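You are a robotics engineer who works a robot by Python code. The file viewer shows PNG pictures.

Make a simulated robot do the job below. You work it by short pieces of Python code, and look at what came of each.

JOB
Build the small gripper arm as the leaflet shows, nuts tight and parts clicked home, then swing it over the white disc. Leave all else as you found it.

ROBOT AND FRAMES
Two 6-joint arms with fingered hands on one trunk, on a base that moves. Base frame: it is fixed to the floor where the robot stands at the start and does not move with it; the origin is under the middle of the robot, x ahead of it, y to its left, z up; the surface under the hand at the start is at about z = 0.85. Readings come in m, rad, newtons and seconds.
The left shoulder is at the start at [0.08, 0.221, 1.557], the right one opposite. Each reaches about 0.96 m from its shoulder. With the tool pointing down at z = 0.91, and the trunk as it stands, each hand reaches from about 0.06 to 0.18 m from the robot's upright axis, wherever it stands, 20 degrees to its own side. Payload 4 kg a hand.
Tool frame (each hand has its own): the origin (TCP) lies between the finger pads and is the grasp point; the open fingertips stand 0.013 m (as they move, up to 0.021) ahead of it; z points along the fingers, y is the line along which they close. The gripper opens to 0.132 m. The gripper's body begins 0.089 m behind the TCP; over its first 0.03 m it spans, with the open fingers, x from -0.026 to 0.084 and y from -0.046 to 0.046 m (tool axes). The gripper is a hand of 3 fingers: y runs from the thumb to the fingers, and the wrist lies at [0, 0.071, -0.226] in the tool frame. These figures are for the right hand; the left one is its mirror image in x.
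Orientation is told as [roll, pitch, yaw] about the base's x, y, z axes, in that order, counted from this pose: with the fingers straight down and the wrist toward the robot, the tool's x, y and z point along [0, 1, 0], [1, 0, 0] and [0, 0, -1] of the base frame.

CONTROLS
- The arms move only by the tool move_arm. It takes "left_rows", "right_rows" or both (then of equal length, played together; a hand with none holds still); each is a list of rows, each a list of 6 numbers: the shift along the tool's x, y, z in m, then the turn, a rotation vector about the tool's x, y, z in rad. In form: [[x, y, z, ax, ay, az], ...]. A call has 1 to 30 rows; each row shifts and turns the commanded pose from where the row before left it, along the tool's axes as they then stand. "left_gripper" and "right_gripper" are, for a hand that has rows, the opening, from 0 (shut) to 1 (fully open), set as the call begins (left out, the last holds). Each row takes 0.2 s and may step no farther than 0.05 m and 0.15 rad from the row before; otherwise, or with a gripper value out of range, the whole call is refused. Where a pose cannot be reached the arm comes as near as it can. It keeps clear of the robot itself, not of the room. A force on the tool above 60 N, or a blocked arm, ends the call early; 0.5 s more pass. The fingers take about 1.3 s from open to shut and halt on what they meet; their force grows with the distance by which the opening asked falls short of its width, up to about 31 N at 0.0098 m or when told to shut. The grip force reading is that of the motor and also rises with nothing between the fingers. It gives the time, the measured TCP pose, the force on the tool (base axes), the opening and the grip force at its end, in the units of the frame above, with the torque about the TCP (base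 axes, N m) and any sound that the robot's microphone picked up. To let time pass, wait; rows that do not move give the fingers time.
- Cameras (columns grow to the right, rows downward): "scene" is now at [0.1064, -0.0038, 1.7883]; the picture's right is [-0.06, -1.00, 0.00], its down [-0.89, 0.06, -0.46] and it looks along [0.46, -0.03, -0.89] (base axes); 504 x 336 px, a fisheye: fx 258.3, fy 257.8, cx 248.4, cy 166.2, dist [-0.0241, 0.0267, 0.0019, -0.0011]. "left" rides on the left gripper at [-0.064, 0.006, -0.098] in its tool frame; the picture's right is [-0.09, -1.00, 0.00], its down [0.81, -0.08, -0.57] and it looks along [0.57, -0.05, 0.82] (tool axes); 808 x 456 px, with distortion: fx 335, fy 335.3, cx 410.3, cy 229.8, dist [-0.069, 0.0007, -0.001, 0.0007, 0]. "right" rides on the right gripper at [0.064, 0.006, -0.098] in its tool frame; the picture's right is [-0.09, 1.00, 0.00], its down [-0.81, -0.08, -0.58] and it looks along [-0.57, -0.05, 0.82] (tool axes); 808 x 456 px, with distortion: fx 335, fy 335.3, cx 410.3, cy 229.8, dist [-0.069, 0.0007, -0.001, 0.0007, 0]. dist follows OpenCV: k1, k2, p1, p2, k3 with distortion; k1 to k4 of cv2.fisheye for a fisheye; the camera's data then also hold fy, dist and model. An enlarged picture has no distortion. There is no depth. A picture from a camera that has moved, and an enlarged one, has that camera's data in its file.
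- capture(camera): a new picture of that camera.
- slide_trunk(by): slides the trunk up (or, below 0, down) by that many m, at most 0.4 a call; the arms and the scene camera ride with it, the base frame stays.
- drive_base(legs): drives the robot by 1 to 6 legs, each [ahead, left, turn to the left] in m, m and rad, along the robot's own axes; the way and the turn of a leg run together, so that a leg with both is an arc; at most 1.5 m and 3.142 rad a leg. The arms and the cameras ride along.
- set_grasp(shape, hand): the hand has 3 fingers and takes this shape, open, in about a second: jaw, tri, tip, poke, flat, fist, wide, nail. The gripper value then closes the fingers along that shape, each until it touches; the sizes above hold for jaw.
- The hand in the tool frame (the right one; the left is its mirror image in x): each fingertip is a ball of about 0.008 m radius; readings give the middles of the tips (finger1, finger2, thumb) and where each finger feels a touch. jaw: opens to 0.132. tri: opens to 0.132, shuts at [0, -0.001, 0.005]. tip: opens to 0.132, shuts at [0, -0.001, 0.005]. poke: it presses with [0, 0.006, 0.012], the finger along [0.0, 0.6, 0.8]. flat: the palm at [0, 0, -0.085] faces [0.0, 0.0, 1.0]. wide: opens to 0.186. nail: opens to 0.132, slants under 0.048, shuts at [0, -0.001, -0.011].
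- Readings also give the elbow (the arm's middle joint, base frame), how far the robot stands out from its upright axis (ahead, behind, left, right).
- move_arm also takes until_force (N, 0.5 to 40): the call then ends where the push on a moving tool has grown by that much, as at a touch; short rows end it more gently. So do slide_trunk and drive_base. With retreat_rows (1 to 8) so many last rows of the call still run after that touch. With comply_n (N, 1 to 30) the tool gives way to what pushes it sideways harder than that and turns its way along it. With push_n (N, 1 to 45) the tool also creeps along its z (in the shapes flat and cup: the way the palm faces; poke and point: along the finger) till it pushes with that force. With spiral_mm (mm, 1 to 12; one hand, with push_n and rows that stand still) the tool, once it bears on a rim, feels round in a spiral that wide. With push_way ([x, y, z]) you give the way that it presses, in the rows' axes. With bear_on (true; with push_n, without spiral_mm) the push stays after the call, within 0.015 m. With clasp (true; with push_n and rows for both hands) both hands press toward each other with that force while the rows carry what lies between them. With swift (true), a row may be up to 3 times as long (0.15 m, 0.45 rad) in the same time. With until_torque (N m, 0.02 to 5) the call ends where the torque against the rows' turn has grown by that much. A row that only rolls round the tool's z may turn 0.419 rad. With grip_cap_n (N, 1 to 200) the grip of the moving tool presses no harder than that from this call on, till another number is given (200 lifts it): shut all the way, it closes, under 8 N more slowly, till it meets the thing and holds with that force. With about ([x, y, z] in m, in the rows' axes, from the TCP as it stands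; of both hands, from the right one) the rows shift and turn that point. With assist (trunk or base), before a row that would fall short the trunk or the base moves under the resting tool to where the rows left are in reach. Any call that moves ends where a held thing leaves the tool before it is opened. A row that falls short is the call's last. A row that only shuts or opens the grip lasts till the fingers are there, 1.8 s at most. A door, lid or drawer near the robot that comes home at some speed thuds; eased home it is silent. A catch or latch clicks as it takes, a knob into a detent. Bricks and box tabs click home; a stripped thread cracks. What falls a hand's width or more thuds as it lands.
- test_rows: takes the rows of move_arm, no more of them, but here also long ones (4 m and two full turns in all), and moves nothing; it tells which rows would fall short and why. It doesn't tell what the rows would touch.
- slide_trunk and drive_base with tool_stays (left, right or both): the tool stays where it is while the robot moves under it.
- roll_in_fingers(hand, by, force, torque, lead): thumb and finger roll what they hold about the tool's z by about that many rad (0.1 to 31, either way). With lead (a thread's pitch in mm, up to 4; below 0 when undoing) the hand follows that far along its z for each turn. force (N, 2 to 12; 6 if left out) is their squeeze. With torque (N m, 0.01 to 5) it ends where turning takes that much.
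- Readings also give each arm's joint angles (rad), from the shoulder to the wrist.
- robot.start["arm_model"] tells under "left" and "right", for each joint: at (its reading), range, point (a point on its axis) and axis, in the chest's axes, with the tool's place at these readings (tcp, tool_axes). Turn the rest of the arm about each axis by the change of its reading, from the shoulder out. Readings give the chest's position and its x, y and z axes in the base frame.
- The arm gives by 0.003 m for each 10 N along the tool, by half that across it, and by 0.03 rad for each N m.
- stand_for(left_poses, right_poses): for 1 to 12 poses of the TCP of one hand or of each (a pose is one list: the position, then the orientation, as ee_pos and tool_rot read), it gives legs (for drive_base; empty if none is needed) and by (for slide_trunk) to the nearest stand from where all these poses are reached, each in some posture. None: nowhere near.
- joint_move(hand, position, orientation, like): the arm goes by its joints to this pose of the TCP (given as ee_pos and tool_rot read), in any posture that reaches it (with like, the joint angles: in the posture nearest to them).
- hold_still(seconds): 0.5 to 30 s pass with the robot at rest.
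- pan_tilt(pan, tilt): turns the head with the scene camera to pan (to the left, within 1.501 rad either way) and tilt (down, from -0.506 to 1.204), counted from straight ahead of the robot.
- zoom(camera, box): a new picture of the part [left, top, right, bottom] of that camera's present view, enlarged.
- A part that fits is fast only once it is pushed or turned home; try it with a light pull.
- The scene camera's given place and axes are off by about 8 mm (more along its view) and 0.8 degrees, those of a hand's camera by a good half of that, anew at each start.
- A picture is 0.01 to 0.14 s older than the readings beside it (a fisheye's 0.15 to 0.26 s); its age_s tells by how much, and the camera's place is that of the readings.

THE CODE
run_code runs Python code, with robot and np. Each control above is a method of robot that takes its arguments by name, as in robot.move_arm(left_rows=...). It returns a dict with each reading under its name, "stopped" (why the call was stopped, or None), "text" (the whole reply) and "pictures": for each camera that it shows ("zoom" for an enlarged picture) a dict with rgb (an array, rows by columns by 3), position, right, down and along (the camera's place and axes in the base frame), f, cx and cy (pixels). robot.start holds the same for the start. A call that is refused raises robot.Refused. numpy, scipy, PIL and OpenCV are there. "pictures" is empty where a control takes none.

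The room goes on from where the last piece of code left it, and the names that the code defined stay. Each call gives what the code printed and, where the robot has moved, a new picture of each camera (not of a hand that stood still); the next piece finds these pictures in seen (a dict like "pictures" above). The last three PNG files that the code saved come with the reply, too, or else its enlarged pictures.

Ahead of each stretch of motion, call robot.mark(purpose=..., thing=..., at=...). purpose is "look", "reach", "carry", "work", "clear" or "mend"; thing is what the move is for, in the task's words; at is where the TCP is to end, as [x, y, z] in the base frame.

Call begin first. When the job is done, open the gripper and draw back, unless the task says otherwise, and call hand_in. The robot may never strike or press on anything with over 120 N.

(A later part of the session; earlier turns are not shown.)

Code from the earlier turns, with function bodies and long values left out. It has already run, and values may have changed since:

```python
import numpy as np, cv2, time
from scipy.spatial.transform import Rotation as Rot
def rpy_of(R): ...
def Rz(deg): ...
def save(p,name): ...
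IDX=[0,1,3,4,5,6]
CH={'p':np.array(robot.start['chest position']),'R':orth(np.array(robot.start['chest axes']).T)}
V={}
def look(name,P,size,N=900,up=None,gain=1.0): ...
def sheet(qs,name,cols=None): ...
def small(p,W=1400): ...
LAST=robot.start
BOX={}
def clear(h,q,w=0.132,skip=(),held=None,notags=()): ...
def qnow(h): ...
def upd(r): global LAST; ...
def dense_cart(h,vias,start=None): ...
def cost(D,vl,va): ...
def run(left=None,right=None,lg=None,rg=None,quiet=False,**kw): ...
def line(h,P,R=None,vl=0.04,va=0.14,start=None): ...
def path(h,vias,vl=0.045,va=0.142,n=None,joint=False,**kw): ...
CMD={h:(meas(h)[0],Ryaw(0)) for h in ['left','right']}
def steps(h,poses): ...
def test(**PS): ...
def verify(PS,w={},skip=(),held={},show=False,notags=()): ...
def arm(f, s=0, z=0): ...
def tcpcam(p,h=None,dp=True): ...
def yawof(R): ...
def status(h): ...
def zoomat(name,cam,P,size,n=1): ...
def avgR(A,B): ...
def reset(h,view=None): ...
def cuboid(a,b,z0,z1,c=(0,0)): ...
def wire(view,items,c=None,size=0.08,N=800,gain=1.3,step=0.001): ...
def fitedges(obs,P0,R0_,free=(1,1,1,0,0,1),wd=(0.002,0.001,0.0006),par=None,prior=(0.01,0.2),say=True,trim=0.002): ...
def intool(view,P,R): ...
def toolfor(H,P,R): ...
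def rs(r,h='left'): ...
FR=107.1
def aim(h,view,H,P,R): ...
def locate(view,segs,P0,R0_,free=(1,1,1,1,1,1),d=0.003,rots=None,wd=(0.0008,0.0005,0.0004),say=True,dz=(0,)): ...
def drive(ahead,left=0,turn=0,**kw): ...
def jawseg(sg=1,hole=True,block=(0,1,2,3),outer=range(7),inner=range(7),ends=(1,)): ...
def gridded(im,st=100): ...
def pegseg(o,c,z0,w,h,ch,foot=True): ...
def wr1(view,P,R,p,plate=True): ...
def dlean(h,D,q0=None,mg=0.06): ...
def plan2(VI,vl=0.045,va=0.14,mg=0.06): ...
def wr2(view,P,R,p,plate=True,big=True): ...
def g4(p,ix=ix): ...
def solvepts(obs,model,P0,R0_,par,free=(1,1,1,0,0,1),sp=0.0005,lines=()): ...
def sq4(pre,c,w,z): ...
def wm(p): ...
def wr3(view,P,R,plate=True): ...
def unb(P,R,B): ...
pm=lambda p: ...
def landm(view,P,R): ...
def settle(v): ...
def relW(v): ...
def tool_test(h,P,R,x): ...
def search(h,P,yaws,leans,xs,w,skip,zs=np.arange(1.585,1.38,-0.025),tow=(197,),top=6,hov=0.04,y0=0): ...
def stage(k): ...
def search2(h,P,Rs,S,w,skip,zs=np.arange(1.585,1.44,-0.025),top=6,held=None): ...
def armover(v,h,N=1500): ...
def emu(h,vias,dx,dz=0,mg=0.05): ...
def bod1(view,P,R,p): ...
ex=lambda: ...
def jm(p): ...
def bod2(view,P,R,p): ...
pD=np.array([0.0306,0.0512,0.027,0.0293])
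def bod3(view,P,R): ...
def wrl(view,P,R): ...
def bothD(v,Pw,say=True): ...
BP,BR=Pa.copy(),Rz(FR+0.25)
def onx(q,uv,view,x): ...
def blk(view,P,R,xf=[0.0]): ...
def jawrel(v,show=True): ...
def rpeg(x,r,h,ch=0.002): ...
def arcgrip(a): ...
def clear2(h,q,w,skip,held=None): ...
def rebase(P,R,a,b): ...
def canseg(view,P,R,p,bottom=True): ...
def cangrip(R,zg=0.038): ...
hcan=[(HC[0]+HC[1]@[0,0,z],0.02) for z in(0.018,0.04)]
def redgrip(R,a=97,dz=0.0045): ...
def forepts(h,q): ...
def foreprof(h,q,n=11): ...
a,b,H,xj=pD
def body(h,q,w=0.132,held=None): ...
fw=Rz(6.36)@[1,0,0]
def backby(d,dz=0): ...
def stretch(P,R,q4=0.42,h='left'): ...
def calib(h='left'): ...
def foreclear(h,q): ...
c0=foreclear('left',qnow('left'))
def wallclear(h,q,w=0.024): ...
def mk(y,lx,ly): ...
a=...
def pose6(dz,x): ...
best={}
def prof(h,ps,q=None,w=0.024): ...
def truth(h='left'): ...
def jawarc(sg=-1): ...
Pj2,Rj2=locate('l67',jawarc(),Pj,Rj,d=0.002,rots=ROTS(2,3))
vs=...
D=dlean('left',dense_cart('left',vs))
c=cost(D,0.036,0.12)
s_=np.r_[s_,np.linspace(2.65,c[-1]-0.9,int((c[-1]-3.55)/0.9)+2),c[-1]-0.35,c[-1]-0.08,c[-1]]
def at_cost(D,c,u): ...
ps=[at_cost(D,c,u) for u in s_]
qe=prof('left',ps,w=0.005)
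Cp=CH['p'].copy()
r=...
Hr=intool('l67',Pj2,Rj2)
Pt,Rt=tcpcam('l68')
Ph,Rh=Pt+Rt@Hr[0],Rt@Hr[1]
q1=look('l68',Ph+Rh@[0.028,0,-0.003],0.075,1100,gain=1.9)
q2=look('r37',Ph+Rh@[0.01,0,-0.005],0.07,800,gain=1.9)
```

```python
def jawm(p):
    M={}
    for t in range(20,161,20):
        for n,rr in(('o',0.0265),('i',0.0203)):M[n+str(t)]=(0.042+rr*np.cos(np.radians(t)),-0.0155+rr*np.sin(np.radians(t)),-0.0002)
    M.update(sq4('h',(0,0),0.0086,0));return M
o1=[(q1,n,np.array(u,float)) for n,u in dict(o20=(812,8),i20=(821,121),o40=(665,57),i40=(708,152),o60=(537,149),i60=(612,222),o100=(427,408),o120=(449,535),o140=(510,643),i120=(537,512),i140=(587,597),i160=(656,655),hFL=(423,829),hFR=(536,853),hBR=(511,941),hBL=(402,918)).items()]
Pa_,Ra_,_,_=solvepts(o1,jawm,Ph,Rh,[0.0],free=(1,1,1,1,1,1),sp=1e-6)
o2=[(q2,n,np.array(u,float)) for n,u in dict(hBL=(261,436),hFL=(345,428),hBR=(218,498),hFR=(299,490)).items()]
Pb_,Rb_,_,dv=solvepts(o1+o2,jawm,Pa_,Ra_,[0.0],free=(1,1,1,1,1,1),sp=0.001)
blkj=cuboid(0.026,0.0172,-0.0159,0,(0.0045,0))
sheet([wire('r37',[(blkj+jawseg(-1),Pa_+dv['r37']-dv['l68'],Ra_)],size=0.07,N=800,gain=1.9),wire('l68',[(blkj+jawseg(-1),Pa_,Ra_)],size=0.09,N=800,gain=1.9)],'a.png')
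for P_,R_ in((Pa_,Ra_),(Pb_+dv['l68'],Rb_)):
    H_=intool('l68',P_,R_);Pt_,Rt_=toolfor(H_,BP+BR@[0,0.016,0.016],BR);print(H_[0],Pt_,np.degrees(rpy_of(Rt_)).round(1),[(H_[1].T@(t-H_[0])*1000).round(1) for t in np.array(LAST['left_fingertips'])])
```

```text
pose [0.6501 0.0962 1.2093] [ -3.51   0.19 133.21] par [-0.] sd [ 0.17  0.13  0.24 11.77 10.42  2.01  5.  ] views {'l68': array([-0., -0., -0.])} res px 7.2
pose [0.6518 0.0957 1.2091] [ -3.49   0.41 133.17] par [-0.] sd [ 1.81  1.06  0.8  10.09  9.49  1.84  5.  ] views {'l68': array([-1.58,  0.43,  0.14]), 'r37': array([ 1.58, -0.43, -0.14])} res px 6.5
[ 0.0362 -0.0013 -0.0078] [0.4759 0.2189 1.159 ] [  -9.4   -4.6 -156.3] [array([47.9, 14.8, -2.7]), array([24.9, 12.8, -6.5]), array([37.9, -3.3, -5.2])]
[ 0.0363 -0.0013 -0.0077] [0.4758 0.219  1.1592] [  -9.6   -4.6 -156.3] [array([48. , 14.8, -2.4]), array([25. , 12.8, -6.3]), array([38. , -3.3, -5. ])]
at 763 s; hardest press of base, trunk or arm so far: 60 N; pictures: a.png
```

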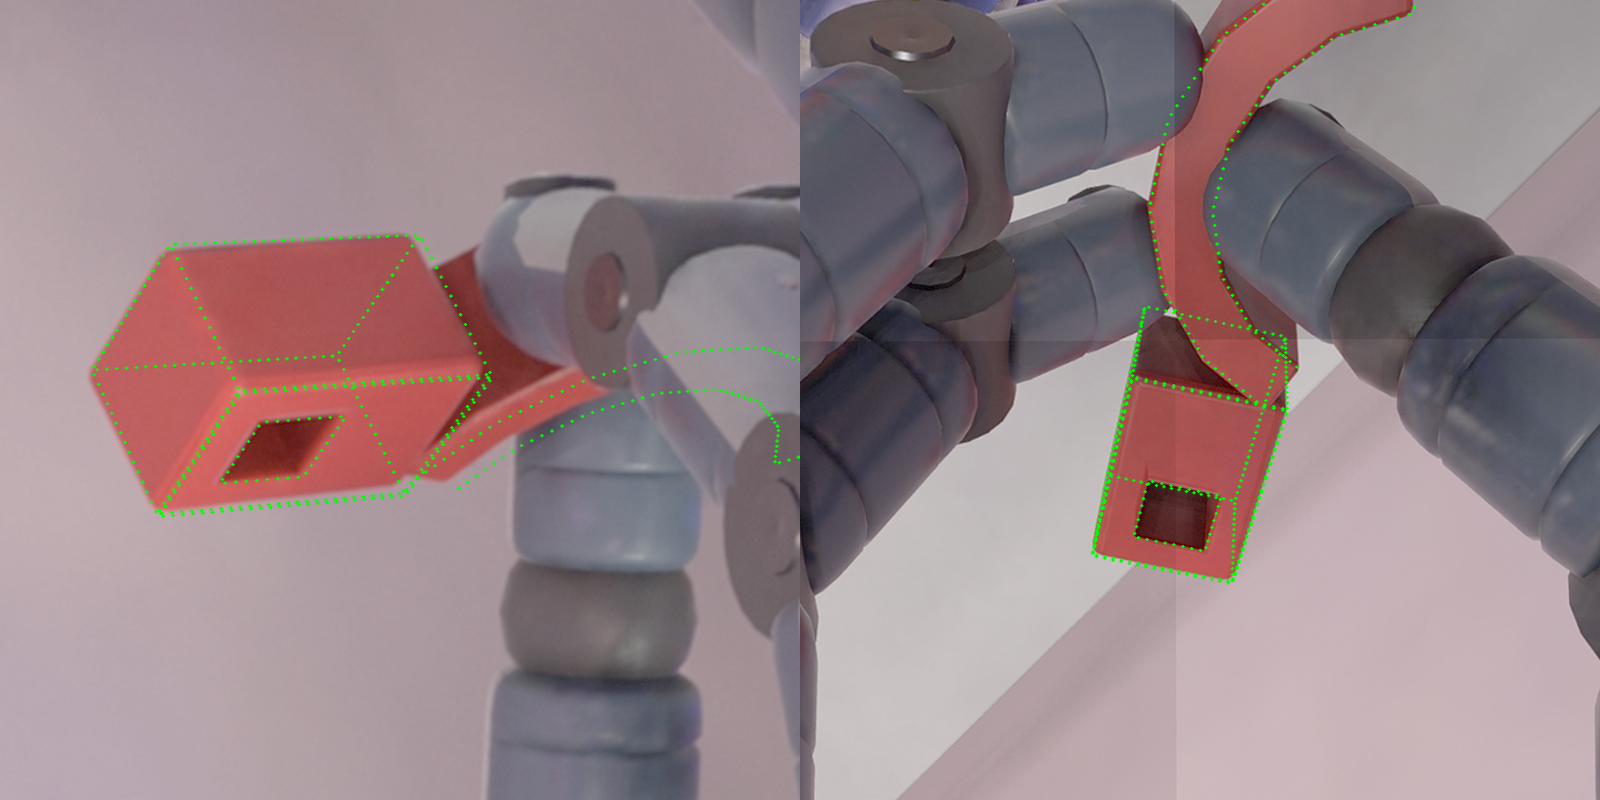

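```python
HR=intool('l68',(Pa_+Pb_+dv['l68'])/2,avgR(Ra_,Rb_));calib()
BPl=arm(0.2138,0.003,1.1446);BRl=Rz(FR+0.7)
hr=[(HR[0]+HR[1]@[x,y,-0.008],0.009) for x,y in((0,0),(0.01,0),(0.06,-0.002),(0.066,-0.007))]
Pv,Rv=toolfor(HR,BPl+BRl@[0.036,0.016,0.016+0.024],BRl);print(Pv,yawof(Rv))
P0,R0c=CMD['left']
PS=plan2({'left':[([0.55,0.21,1.212],avgR(R0c,Rv)),(Pv+[0.012,0.002,0.015],Rv),(Pv,Rv)]},vl=0.03)
verify(PS,skip=('table',),held={'left':hr},show=True)
Pp,Rp=toolfor(HR,BPl+BRl@[0,0.016,0.016],BRl);test(left=PS['left']+line('left',Pp+[0,0,0.02],Rp,start=(Pv,Rv))+line('left',Pp,Rp,start=(Pp+[0,0,0.02],Rp)))
```

```text
[0.4629 0.2525 1.1831] -155.8706511959263
0 [0.6182 0.1242 1.2078] [  -9.   -1. -131.] [-0.45  0.41  1.81 -0.74 -1.95 -2.38] True 0.06 (0.0586, 'm_body', 'held')
1 [0.6104 0.138  1.2093] [  -9.   -1. -132.] [-0.42  0.39  1.86 -0.73 -1.95 -2.43] True 0.06 (0.0522, 'm_body', 'tip')
2 [0.5967 0.159  1.2109] [  -9.   -2. -135.] [-0.39  0.34  1.94 -0.7  -1.93 -2.51] True 0.07 (0.0406, 'm_body', 'tip')
3 [0.5803 0.1798 1.2117] [  -9.   -2. -138.] [-0.35  0.29  2.02 -0.66 -1.92 -2.58] True 0.08 (0.035, 'm_body', 'tip')
4 [0.5621 0.1991 1.212 ] [  -9.   -3. -141.] [-0.31  0.24  2.1  -0.62 -1.91 -2.66] True 0.1 (0.0305, 'm_body', 'tip')
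5 [0.5421 0.2166 1.2118] [  -9.   -3. -145.] [-0.27  0.18  2.18 -0.57 -1.9  -2.74] True 0.11 (0.0272, 'm_body', 'tip')
6 [0.5213 0.2327 1.2098] [  -9.   -4. -149.] [-0.22  0.12  2.26 -0.5  -1.88 -2.83] True 0.13 (0.0246, 'm_body', 'held')
7 [0.4991 0.2468 1.2058] [  -9.   -4. -153.] [-0.18  0.05  2.33 -0.44 -1.85 -2.91] True 0.09 (0.0263, 'm_green', 'held')
8 [0.4764 0.2545 1.1988] [ -10.   -5. -156.] [-0.15 -0.02  2.39 -0.4  -1.83 -2.95] True 0.05 (0.0201, 'm_green', 'held')
9 [0.4657 0.2534 1.1875] [ -10.   -5. -156.] [-0.16 -0.07  2.4  -0.39 -1.79 -2.93] True 0.07 (0.015, 'm_green', 'tip')
10 [0.4629 0.2525 1.1831] [ -10.   -5. -156.] [-0.16 -0.09  2.4  -0.4  -1.78 -2.92] True 0.08 (0.0121, 'm_body3', 'held')
left 11 rows; joint margin 0.05, largest joint step 0.09 bad [] clearance (0.0121, 'm_body3', 'held', 10) end q [-0.16 -0.09  2.4  -0.4  -1.78 -2.92]
arm to arm 0.0887 [(np.float64(0.0265), np.float64(0.0773))]
every row is in reach
every row is in reach
at 763 s; hardest press of base, trunk or arm so far: 60 N; pictures: scene
```

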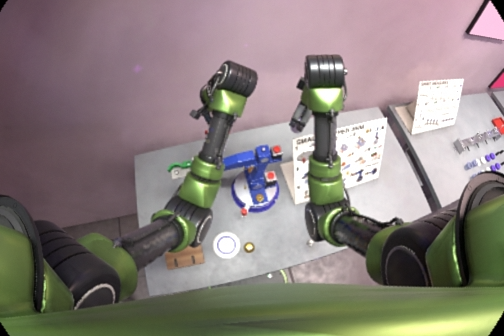

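```python
PS=plan2({'left':[([0.55,0.21,1.212],avgR(R0c,Rv)),(Pv+[0.014,0.001,0.015],Rz(4)@Rv),(Pv,Rv)]},vl=0.03)
r=run(left=PS['left']+[PS['left'][-1]]);print([l for l in r['text'].split('\n') if 'lean' in l or 'heard' in l])
zoomat('l69','left',BPl+BRl@[0.02,0.005,0.02],0.085,n=2);settle('l69');save(small(V['l69']),'a.png');status('left')
```

```text
t=766.0 stopped: None {'left_touch': [[-0.0091, 0.0028, 0.0027], [0.0099, 0.0024, 0.004], [0.0008, -0.0035, 0.0043]], 'right_touch': [[0.0091, 0.0193, 0.0037], [-0.0088, 0.0178, 0.0039], [0.0016, -0.0168, 0.0036]], "left joints allow a turn about the tool's z of": [0.0, -0.698], 'hardest press of base, trunk or arm so far': '60 N', 'stops so far': 1}
  left [0.462  0.2524 1.1833] [  -9.51   -4.58 -155.96] err mm [-0.9 -0.1  0.2] F [-0.6, 0.6, 0.1] M [0.01, 0.02, -0.01] w 0.0036 grip 15.8 q [-0.16 -0.09  2.4  -0.4  -1.77 -2.92] chest z 1.5851
[]
left cam tcp [0.4617 0.2535 1.1834] [  -9.49   -4.65 -156.03] | read [0.462  0.2524 1.1833] [  -9.51   -4.58 -155.96] | cmd [0.4629 0.2525 1.1831] [  -9.51   -4.6  -155.87] | cam-cmd [-1.2  1.   0.3] read-cmd [-0.9 -0.1  0.2]
at 766 s; hardest press of base, trunk or arm so far: 60 N; pictures: scene, left, a.png
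```

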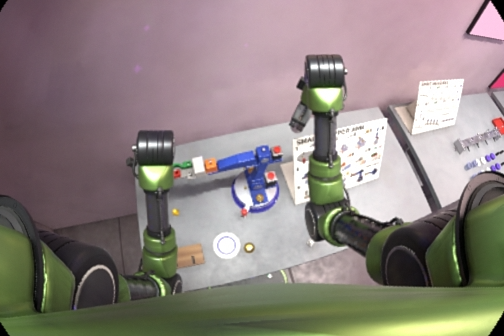

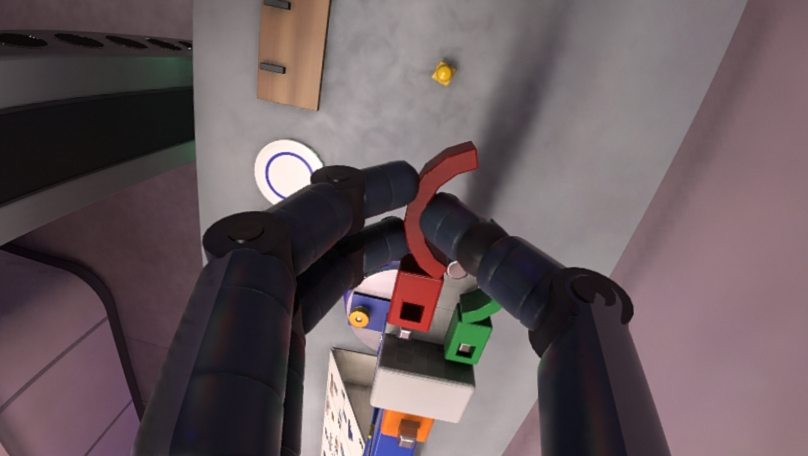

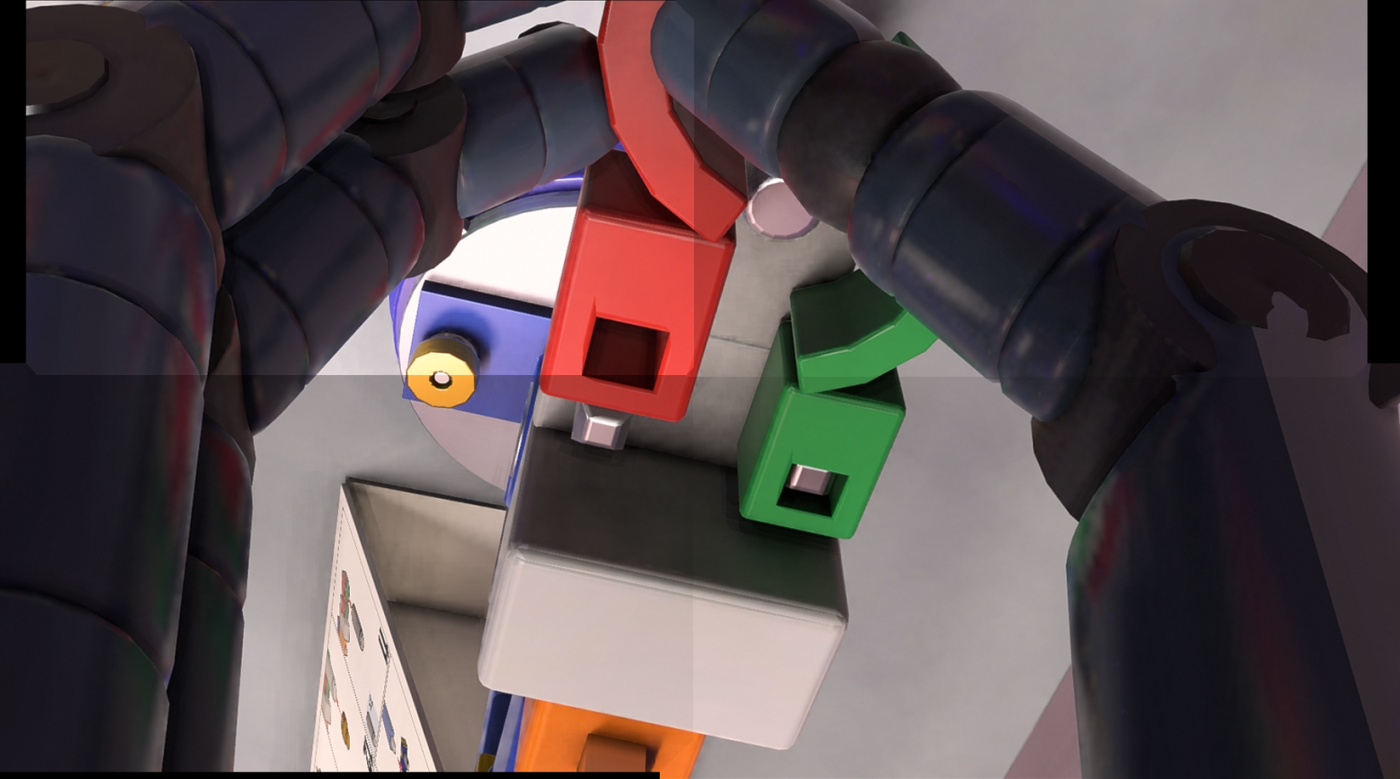

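```python
zoomat('l69b','left',BPl+BRl@[0.005,0,0.016],0.04,n=1);settle('l69b')
qa=look('l69b',BPl+BRl@[0.003,0.016,0.014],0.035,850,gain=1.5);qb=look('l69b',BPl+BRl@[0.005,-0.016,0.014],0.035,850,gain=1.5)
sheet([gridded(qa['rgb']),gridded(qb['rgb'])],'a.png')
```

```text
at 766 s; hardest press of base, trunk or arm so far: 60 N; pictures: a.png
```

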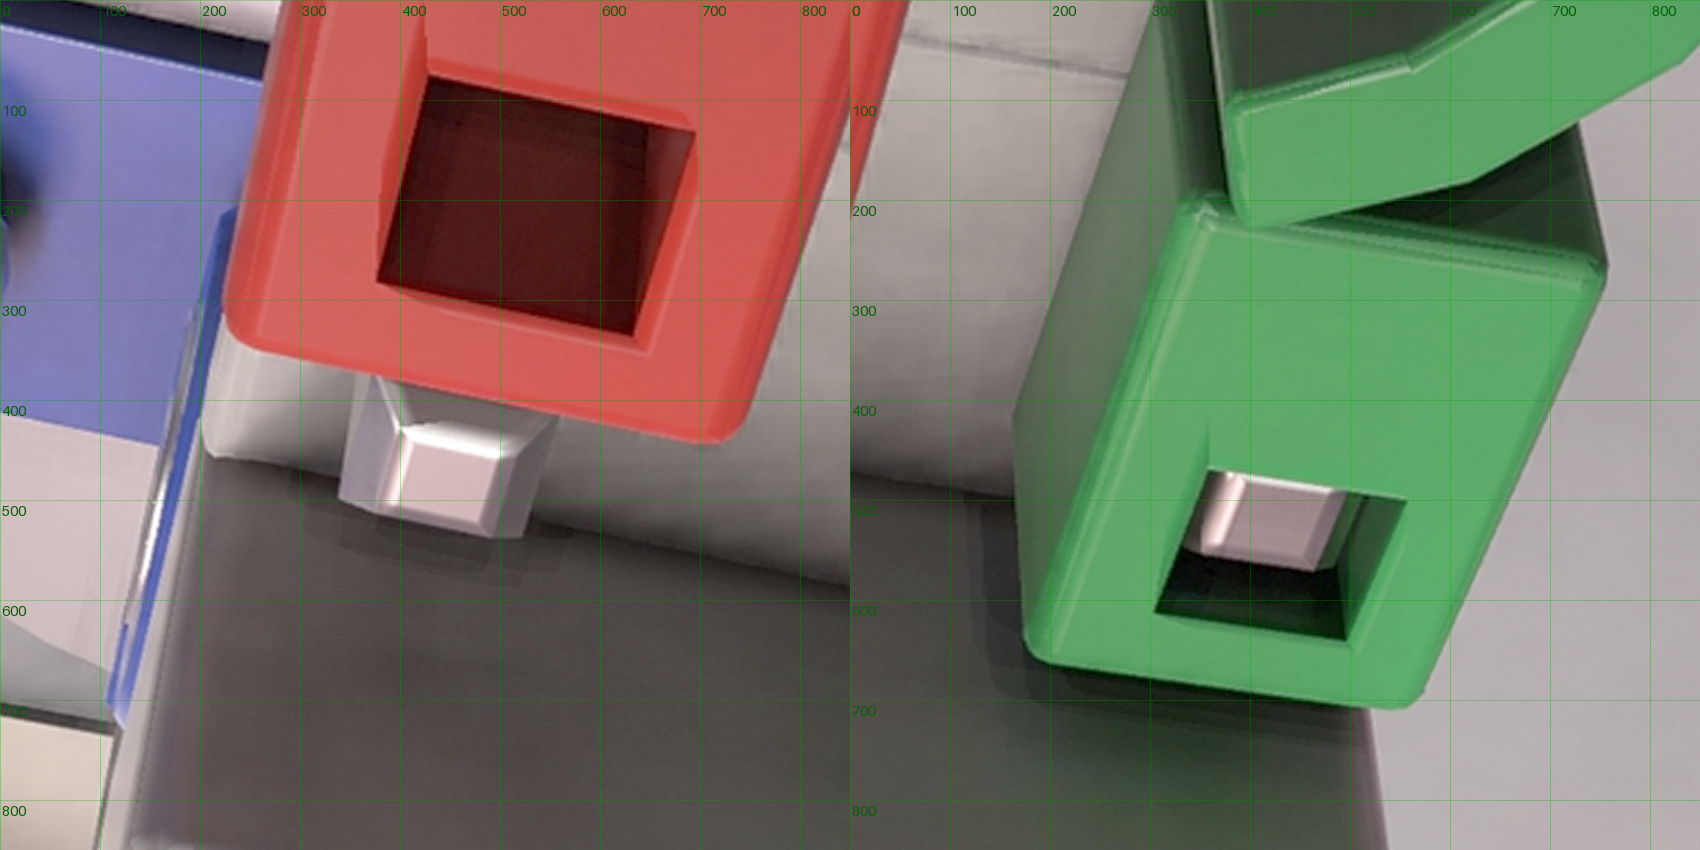

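```python
def tm(p):return {**jm([0.016,0.0118,0.0079]),**sq4('Lt',(0,0.016),p[0],0.0138),**sq4('Rt',(0,-0.016),p[0],0.0138),**sq4('g',(0,-0.016),p[2],p[1])}
ob_=[(qa,'LtFL',(403,440)),(qa,'LtFR',(502,458)),(qa,'LtBR',(480,524)),(qa,'LtBL',(391,508)),(qa,'LsBL',(338,497)),(qa,'LsBR',(523,537)),(qb,'RtBL',(366,553)),(qb,'RtBR',(462,571)),(qb,'gFL',(357,469)),(qb,'gFR',(557,500)),(qb,'gBR',(496,641)),(qb,'gBL',(304,612))]
ob_=[(q,n,np.array(u,float)) for q,n,u in ob_]
P1,R1,p1,_=solvepts(ob_,tm,BPl,BRl,[0.004,0.016,0.0086],sp=1e-6);print(BRl.T@(P1-BPl)*1000)
Pt,Rt=tcpcam('l69b');Ph,Rh=Pt+Rt@HR[0],Rt@HR[1]
redb=jawseg(-1,block=(1,2,3),outer=(0,1,2,5,6),inner=(0,5,6))
Pg_,Rg_=locate('l69',jawseg(1,block=(1,2,3),outer=(0,),inner=(0,),ends=()),P1+R1@[0,-0.016,0.016],R1,free=(1,1,1,0,0,1),d=0.001)
print('green in body',R1.T@(Pg_-P1)*1000)
sheet([wire('l69',[(cuboid(0.0079,0.0079,0,0.0118,(0,0.016))+cuboid(a,b,-0.007,H,(-xj,0)) if 0 else cuboid(0.0079,0.0079,0,0.0118,(0,0.016))+cuboid(pD[0],pD[1],0,pD[2],(-pD[3],0))+rpeg(0.042,0.006,0.0115),P1,R1,(255,255,0)),(jawseg(1),P1+R1@[0,-0.016,0.016],R1,(255,0,255)),(jawseg(-1),Ph,Rh,(0,255,255))],c=P1+R1@[0.008,0,0.02],size=0.09,N=1300,gain=1.4)],'a.png')
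print('hole bottom minus peg top',R1.T@(Ph+Rh@[0,0,-0.016]-(P1+R1@[0,0.016,0.0138]))*1000,Rot.from_matrix(R1.T@Rh).as_rotvec(degrees=True))
```

```text
pose [0.5067 0.1907 1.1457] [  0.     0.   106.61] par [ 4.01 15.55  8.5 ] sd [0.12 0.2  0.25 2.99 0.07 0.1  0.06] views {'l69b': array([ 0., -0.,  0.])} res px 4.8
[ 0.4654 -1.3676  1.111 ]
fit [0.5229 0.1942 1.16  ] rpy [  0.     0.   107.12] par [] rms mm 0.02
green in body [ -1.2619 -16.4706  14.2569]
hole bottom minus peg top [35.848   3.1151  9.3393] [0.0318 0.036  1.0322]
at 766 s; hardest press of base, trunk or arm so far: 60 N; pictures: a.png
```

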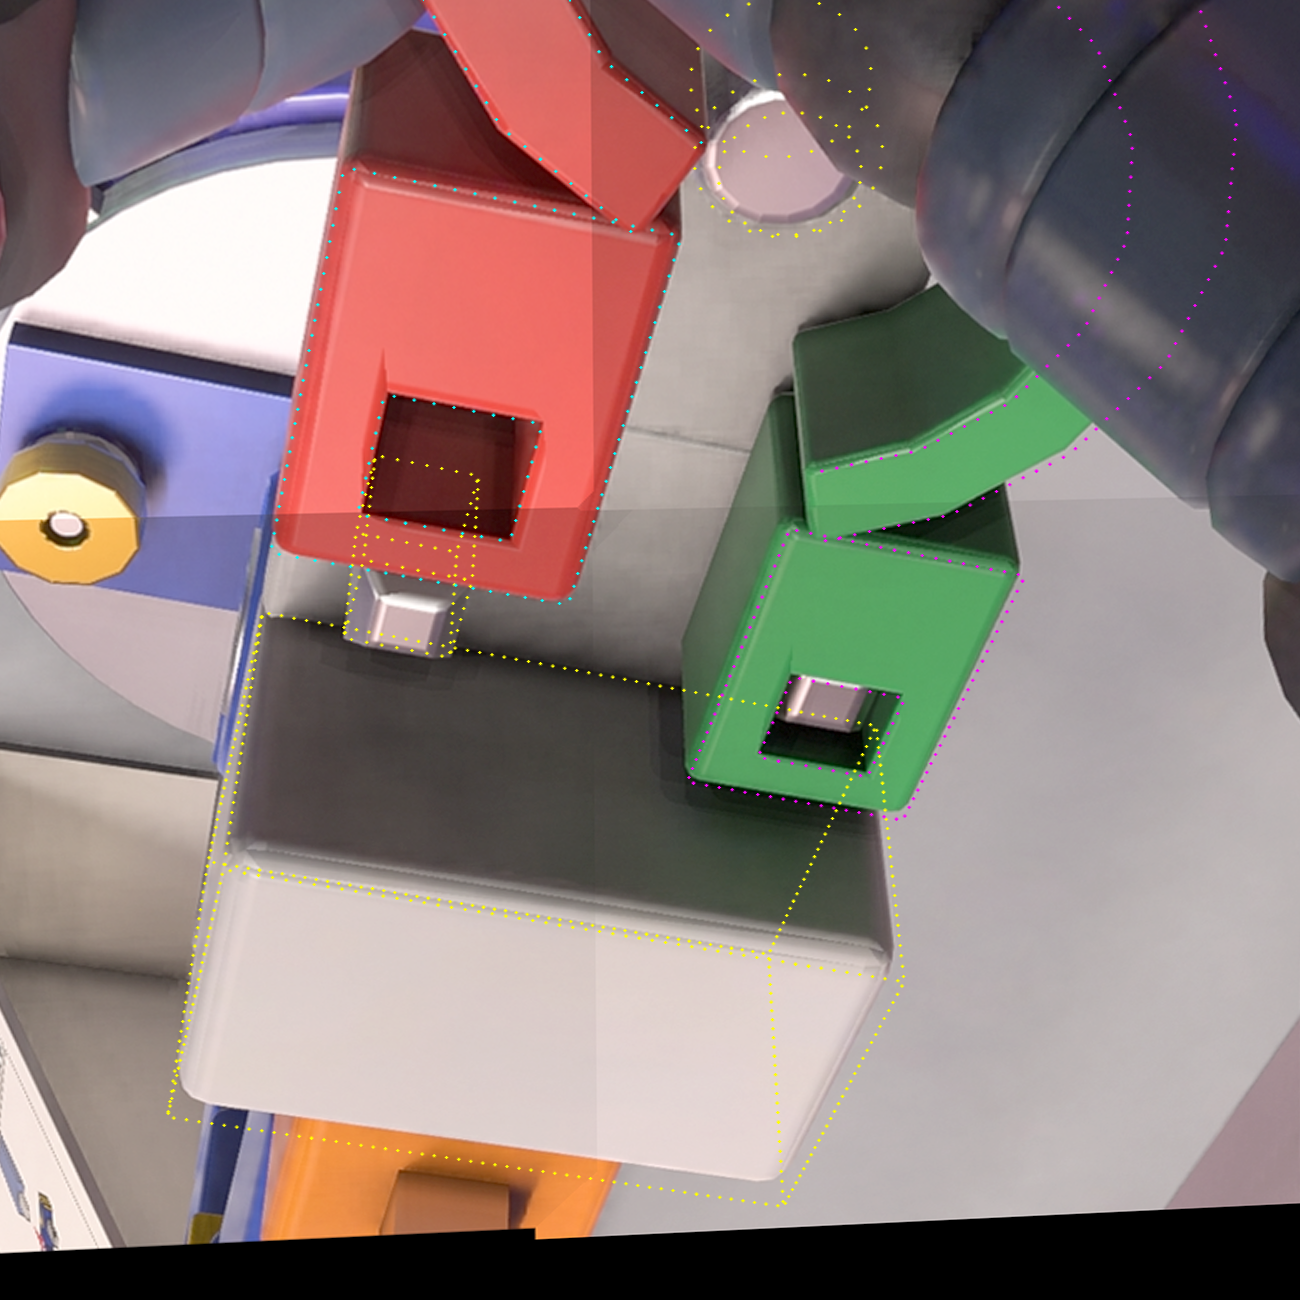

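```python
BPl=P1+R1@[-0.0005,-0.0002,-0.0006];BRl=Rz(107.0)
Pc,Rc=aim('left','l69b',HR,BPl+BRl@[0,0.016,0.0138+0.0035+0.016],Rz(1.3)@BRl)
P0=CMD['left'][0];ps=path('left',[(P0+(Pc-P0)*[0.7,0.7,0.35],Rc),(Pc,Rc)],vl=0.012);test(left=ps)
r=run(left=ps+[ps[-1]]*2,until_force=3)
def redrel(v,show=True):
    zoomat(v,'left',BPl+BRl@[0.012,0,0.02],0.05,n=1);settle(v)
    Pt,Rt=tcpcam(v);Ph,Rh=Pt+Rt@HR[0],Rt@HR[1];gs=jawseg(1,block=(1,2,3),outer=(0,),inner=(0,),ends=());rs_=jawseg(-1,block=(1,2,3),outer=(0,1),inner=(0,),ends=())
    Pg_,Rg_=locate(v,gs,BPl+BRl@[0,-0.016,0.016],BRl,free=(1,1,1,0,0,1),d=0.002)
    Pr_,Rr_=locate(v,rs_,Ph,Rh,free=(1,1,1,0,0,1),d=0.001)
    for nm,P_,R_ in(('fit',Pr_,Rr_),('kept',Ph,Rh)):
        print(nm,'red off home: by green',(BRl.T@(P_+R_@[0,0,-0.016]-Pg_)*1000-[0,32,-16]).round(2),'by body',(BRl.T@(P_+R_@[0,0,-0.016]-BPl)*1000-[0,16,0]).round(2),Rot.from_matrix(BRl.T@R_).as_rotvec(degrees=True).round(2))
    save(wire(v,[(gs,Pg_,Rg_,(255,0,255)),(rs_,Pr_,Rr_,(0,255,255)),(cuboid(0.0079,0.0079,0,0.0118,(0,0.016)),Pg_-BRl@[0,-0.016,0.016],BRl,(255,255,0))],c=BPl+BRl@[0.012,0,0.02],size=0.075,N=1100,gain=1.4),'a.png')
redrel('l70')
```

```text
every row is in reach
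t=768.2 stopped: None {'left_mean force': [0.15, -0.05, -0.33], 'left_touch': [[-0.0092, 0.0034, 0.0022], [0.0105, 0.0031, 0.004], [0.0, -0.0034, 0.0044]], 'right_mean force': [0.1, -0.12, -0.16], 'right_touch': [[0.0088, 0.0186, 0.0037], [-0.009, 0.0184, 0.0041], [0.0014, -0.0173, 0.0038]], "left joints allow a turn about the tool's z of": [0.175, -0.524], 'hardest press of base, trunk or arm so far': '60 N', 'stops so far': 1}
  left [0.4758 0.2185 1.1756] [  -9.51   -4.58 -155.39] err mm [-0.3  0.2 -1.1] F [0.2, -0.4, -0.6] M [0.01, 0.01, 0.01] w 0.0036 grip 16.2 q [-0.28 -0.06  2.34 -0.46 -1.79 -2.82] chest z 1.5851
fit [0.523  0.1943 1.1592] rpy [  0.     0.   107.71] par [] rms mm 0.02
fit [0.4913 0.1863 1.178 ] rpy [ -0.06  -0.02 109.46] par [] rms mm 0.09
fit red off home: by green [ 1.68  0.67 18.78] by body [ 0.8   0.27 16.91] [-0.06 -0.03  2.46]
kept red off home: by green [ 0.89  0.56 17.95] by body [ 0.01  0.16 16.09] [-0.06 -0.02  1.37]
at 768 s; hardest press of base, trunk or arm so far: 60 N; pictures: scene, left, a.png
```

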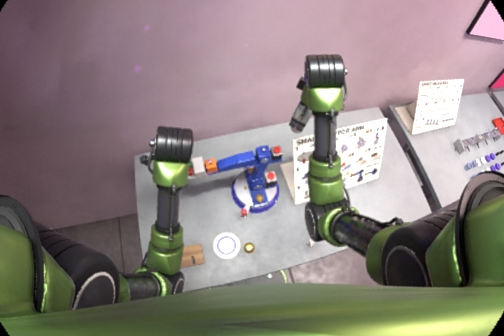

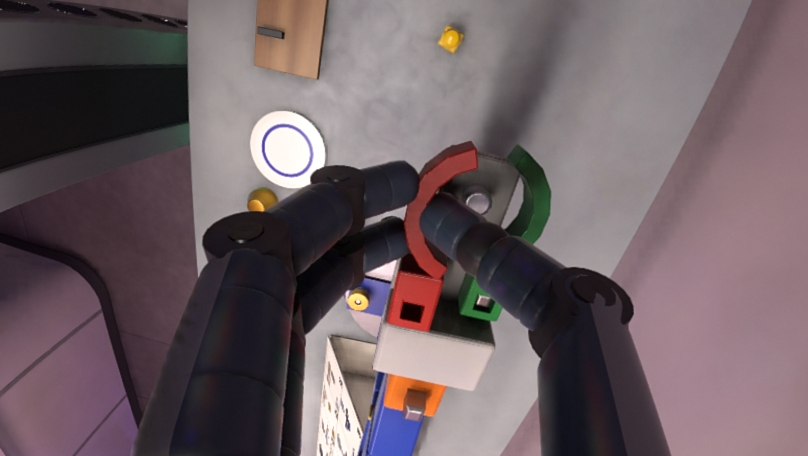

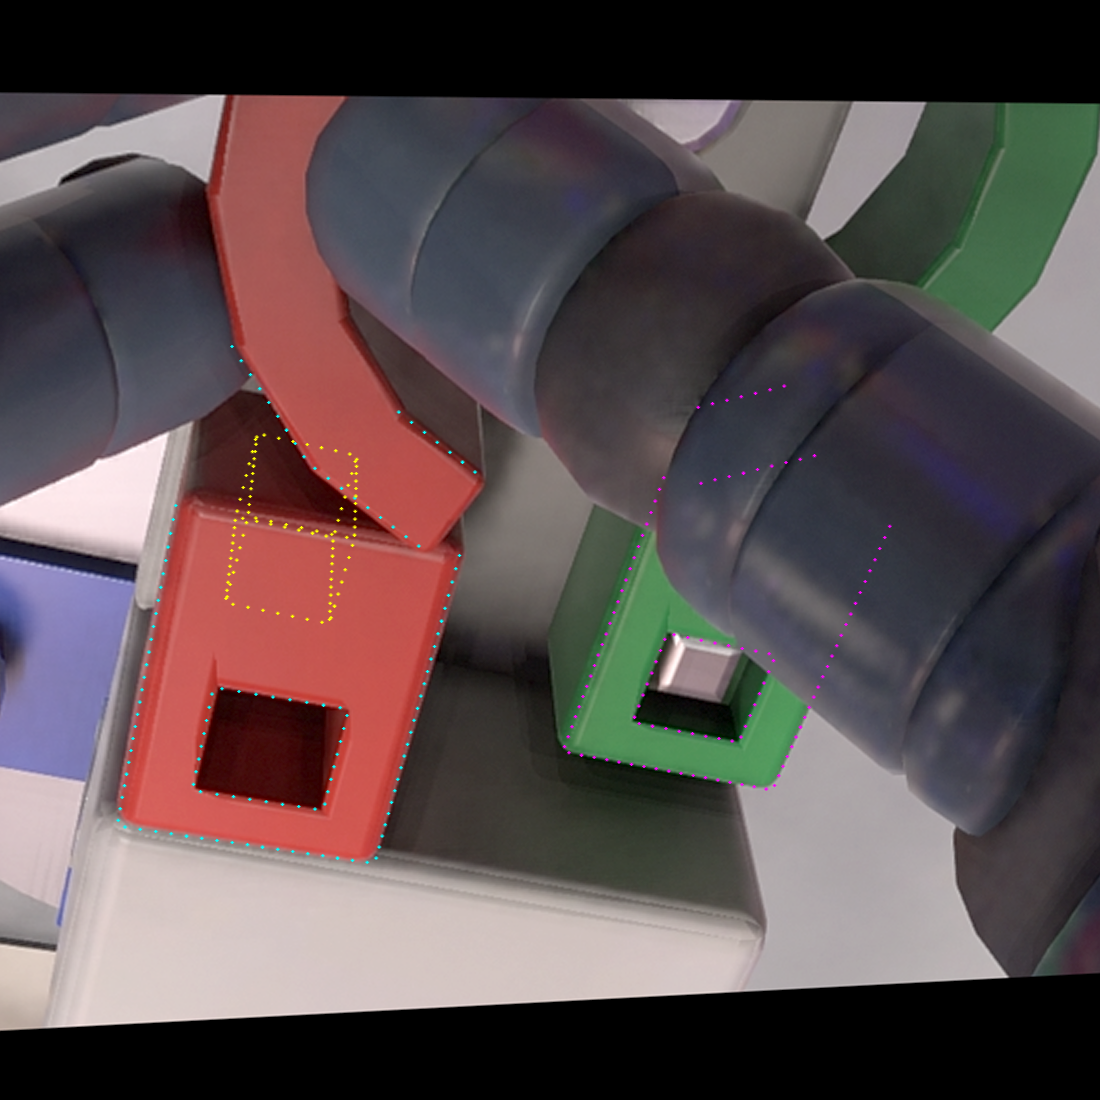

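```python
robot.mark(purpose='work',thing='press the red jaw onto its peg',at=[0.476,0.218,1.16])
P0,R0c=CMD['left'];Pn=P0+BRl@[-0.0006,-0.0004,0]
ps=[(Pn-[0,0,0.001*(i+1)],R0c) for i in range(19)]
r=run(left=ps,until_force=2);rs(r,'left')
redrel('l71')
```

```text
t=770.2 stopped: stopped in row 7 (left hand): the force on the tool changed by as much as was asked; the commanded pose now lies on the row's line, as far along as the tool got {'left_touch': [[-0.0098, 0.0033, 0.0031], [0.0102, 0.0021, 0.0039], [0.0, -0.0025, 0.0033]], 'right_touch': [[0.0088, 0.0184, 0.0045], [-0.0094, 0.0178, 0.0039], [0.0019, -0.0165, 0.0034]], "left joints allow a turn about the tool's z of": [0.175, -0.524], 'hardest press of base, trunk or arm so far': '60 N', 'stops so far': 1, 'stopped in row 7 (left hand)': "the force on the tool changed by as much as was asked; the commanded pose now lies on the row's line, as far along as the tool got"}
  left [0.4761 0.2164 1.1719] [  -9.45   -4.58 -155.39] err mm [-0.6 -1.5 14.2] F [-1.1, 0.7, 0.9] M [-0.02, -0.02, -0.03] w 0.0036 grip 15.8 q [-0.28 -0.06  2.33 -0.46 -1.78 -2.82] chest z 1.5851
t 770.2 z [0.4761, 0.2164, 1.1719] F [-1.1, 0.7, 0.9] mean None M [-0.02, -0.02, -0.03] heard None stopped in row 7 (left hand): the force on the tool changed 
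fit [0.5227 0.194  1.1596] rpy [  0.     0.   107.63] par [] rms mm 0.02
fit [0.4915 0.1872 1.1788] rpy [ -0.03   0.09 109.68] par [] rms mm 0.05
fit red off home: by green [ 2.6  -0.2  19.21] by body [ 1.55 -0.27 17.66] [-0.03  0.09  2.68]
kept red off home: by green [-0.05  0.13 14.21] by body [-1.1   0.06 12.66] [-0.03  0.09  1.29]
at 770 s; hardest press of base, trunk or arm so far: 60 N; pictures: scene, left, a.png
```

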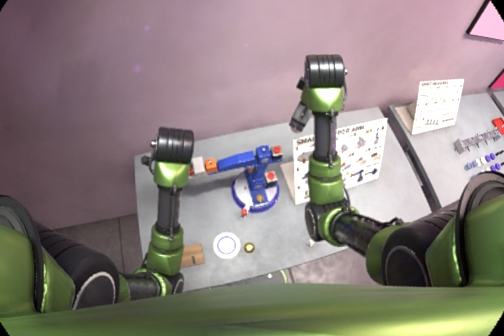

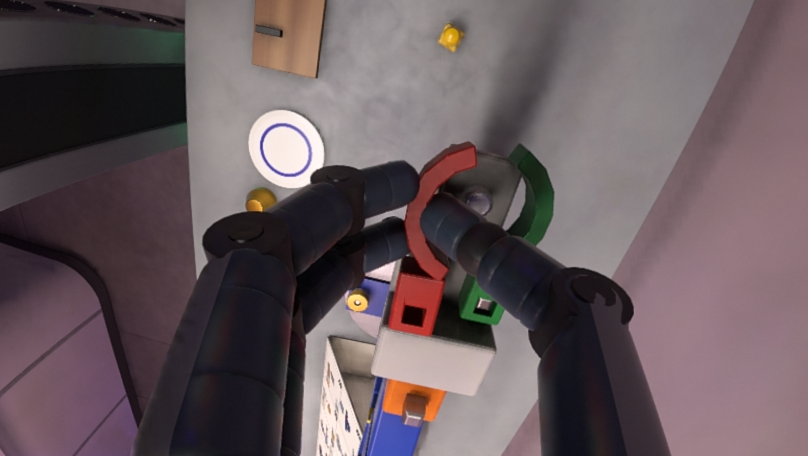

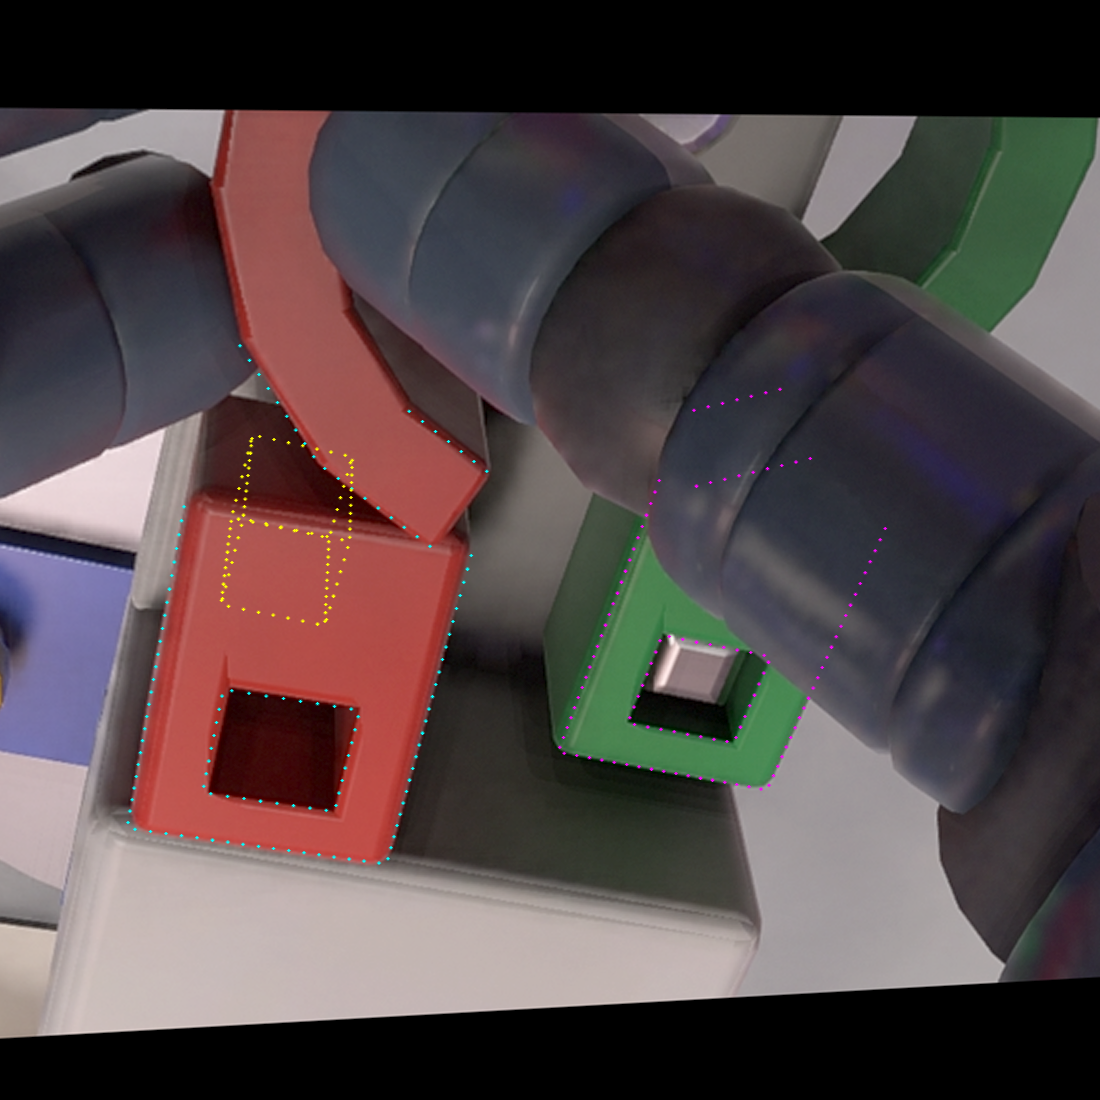

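```python
zoomat('l71b','left',BPl+BRl@[0.03,0.005,0.025],0.075,n=2);settle('l71b')
Pt,Rt=tcpcam('l71b');Ph,Rh=Pt+Rt@HR[0],Rt@HR[1]
redall=jawseg(-1,block=(1,2,3),outer=(0,1,2,5,6),inner=(0,1,5,6))
def fitred(v,H=None):
    H=H or HR;Pt,Rt=tcpcam(v);Ph,Rh=Pt+Rt@H[0],Rt@H[1];best=None
    g=Ph+Rh@[0.037,0.005,-0.005];out=[]
    for pit in(-2,0,2,4,6):
        Rd=Rot.from_rotvec(Rh@[0,np.radians(pit),0]).as_matrix();P_,R_,_=fitedges([(v,redall)],g+Rd@(Ph-g),Rd@Rh,free=(1,1,1,1,1,1),wd=(0.0008,0.0005,0.0004),trim=0.001,say=False)
        out.append((P_,R_));print(pit,(Rh.T@(P_-Ph)*1000).round(2),Rot.from_matrix(Rh.T@R_).as_rotvec(degrees=True).round(2))
    return out
print('l68');o68=fitred('l68');print('l71b');o71=fitred('l71b')
q1=look('l71b',Ph+Rh@[0.03,0,-0.003],0.085,1200,gain=1.5);save(gridded(q1['rgb']),'a.png')
zoomat('r38','right',Ph+Rh@[0.02,0,-0.01],0.08,n=1);save(small(V['r38']),'b.png')
```

```text
l68
-2 [0.08 0.17 0.13] [-0.77 -1.05  0.08]
0 [0.08 0.17 0.13] [-0.84 -1.05  0.08]
2 [0.09 0.17 0.14] [-0.77 -1.09  0.09]
4 [0.08 0.17 0.13] [-0.71 -1.04  0.08]
6 [-0.27  0.52  3.37] [ 3.91  7.45 -1.48]
l71b
-2 [ 0.53 -0.45 -1.26] [ 2.89 -2.82  1.17]
0 [ 0.29 -0.72  2.18] [0.31 2.62 0.96]
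2 [ 0.34 -0.86  2.27] [-0.53  2.27  1.2 ]
4 [ 0.35 -0.86  2.26] [-0.52  2.25  1.21]
6 [ 0.34 -0.85  2.28] [-0.72  2.36  1.2 ]
at 770 s; hardest press of base, trunk or arm so far: 60 N; pictures: a.png, b.png
```

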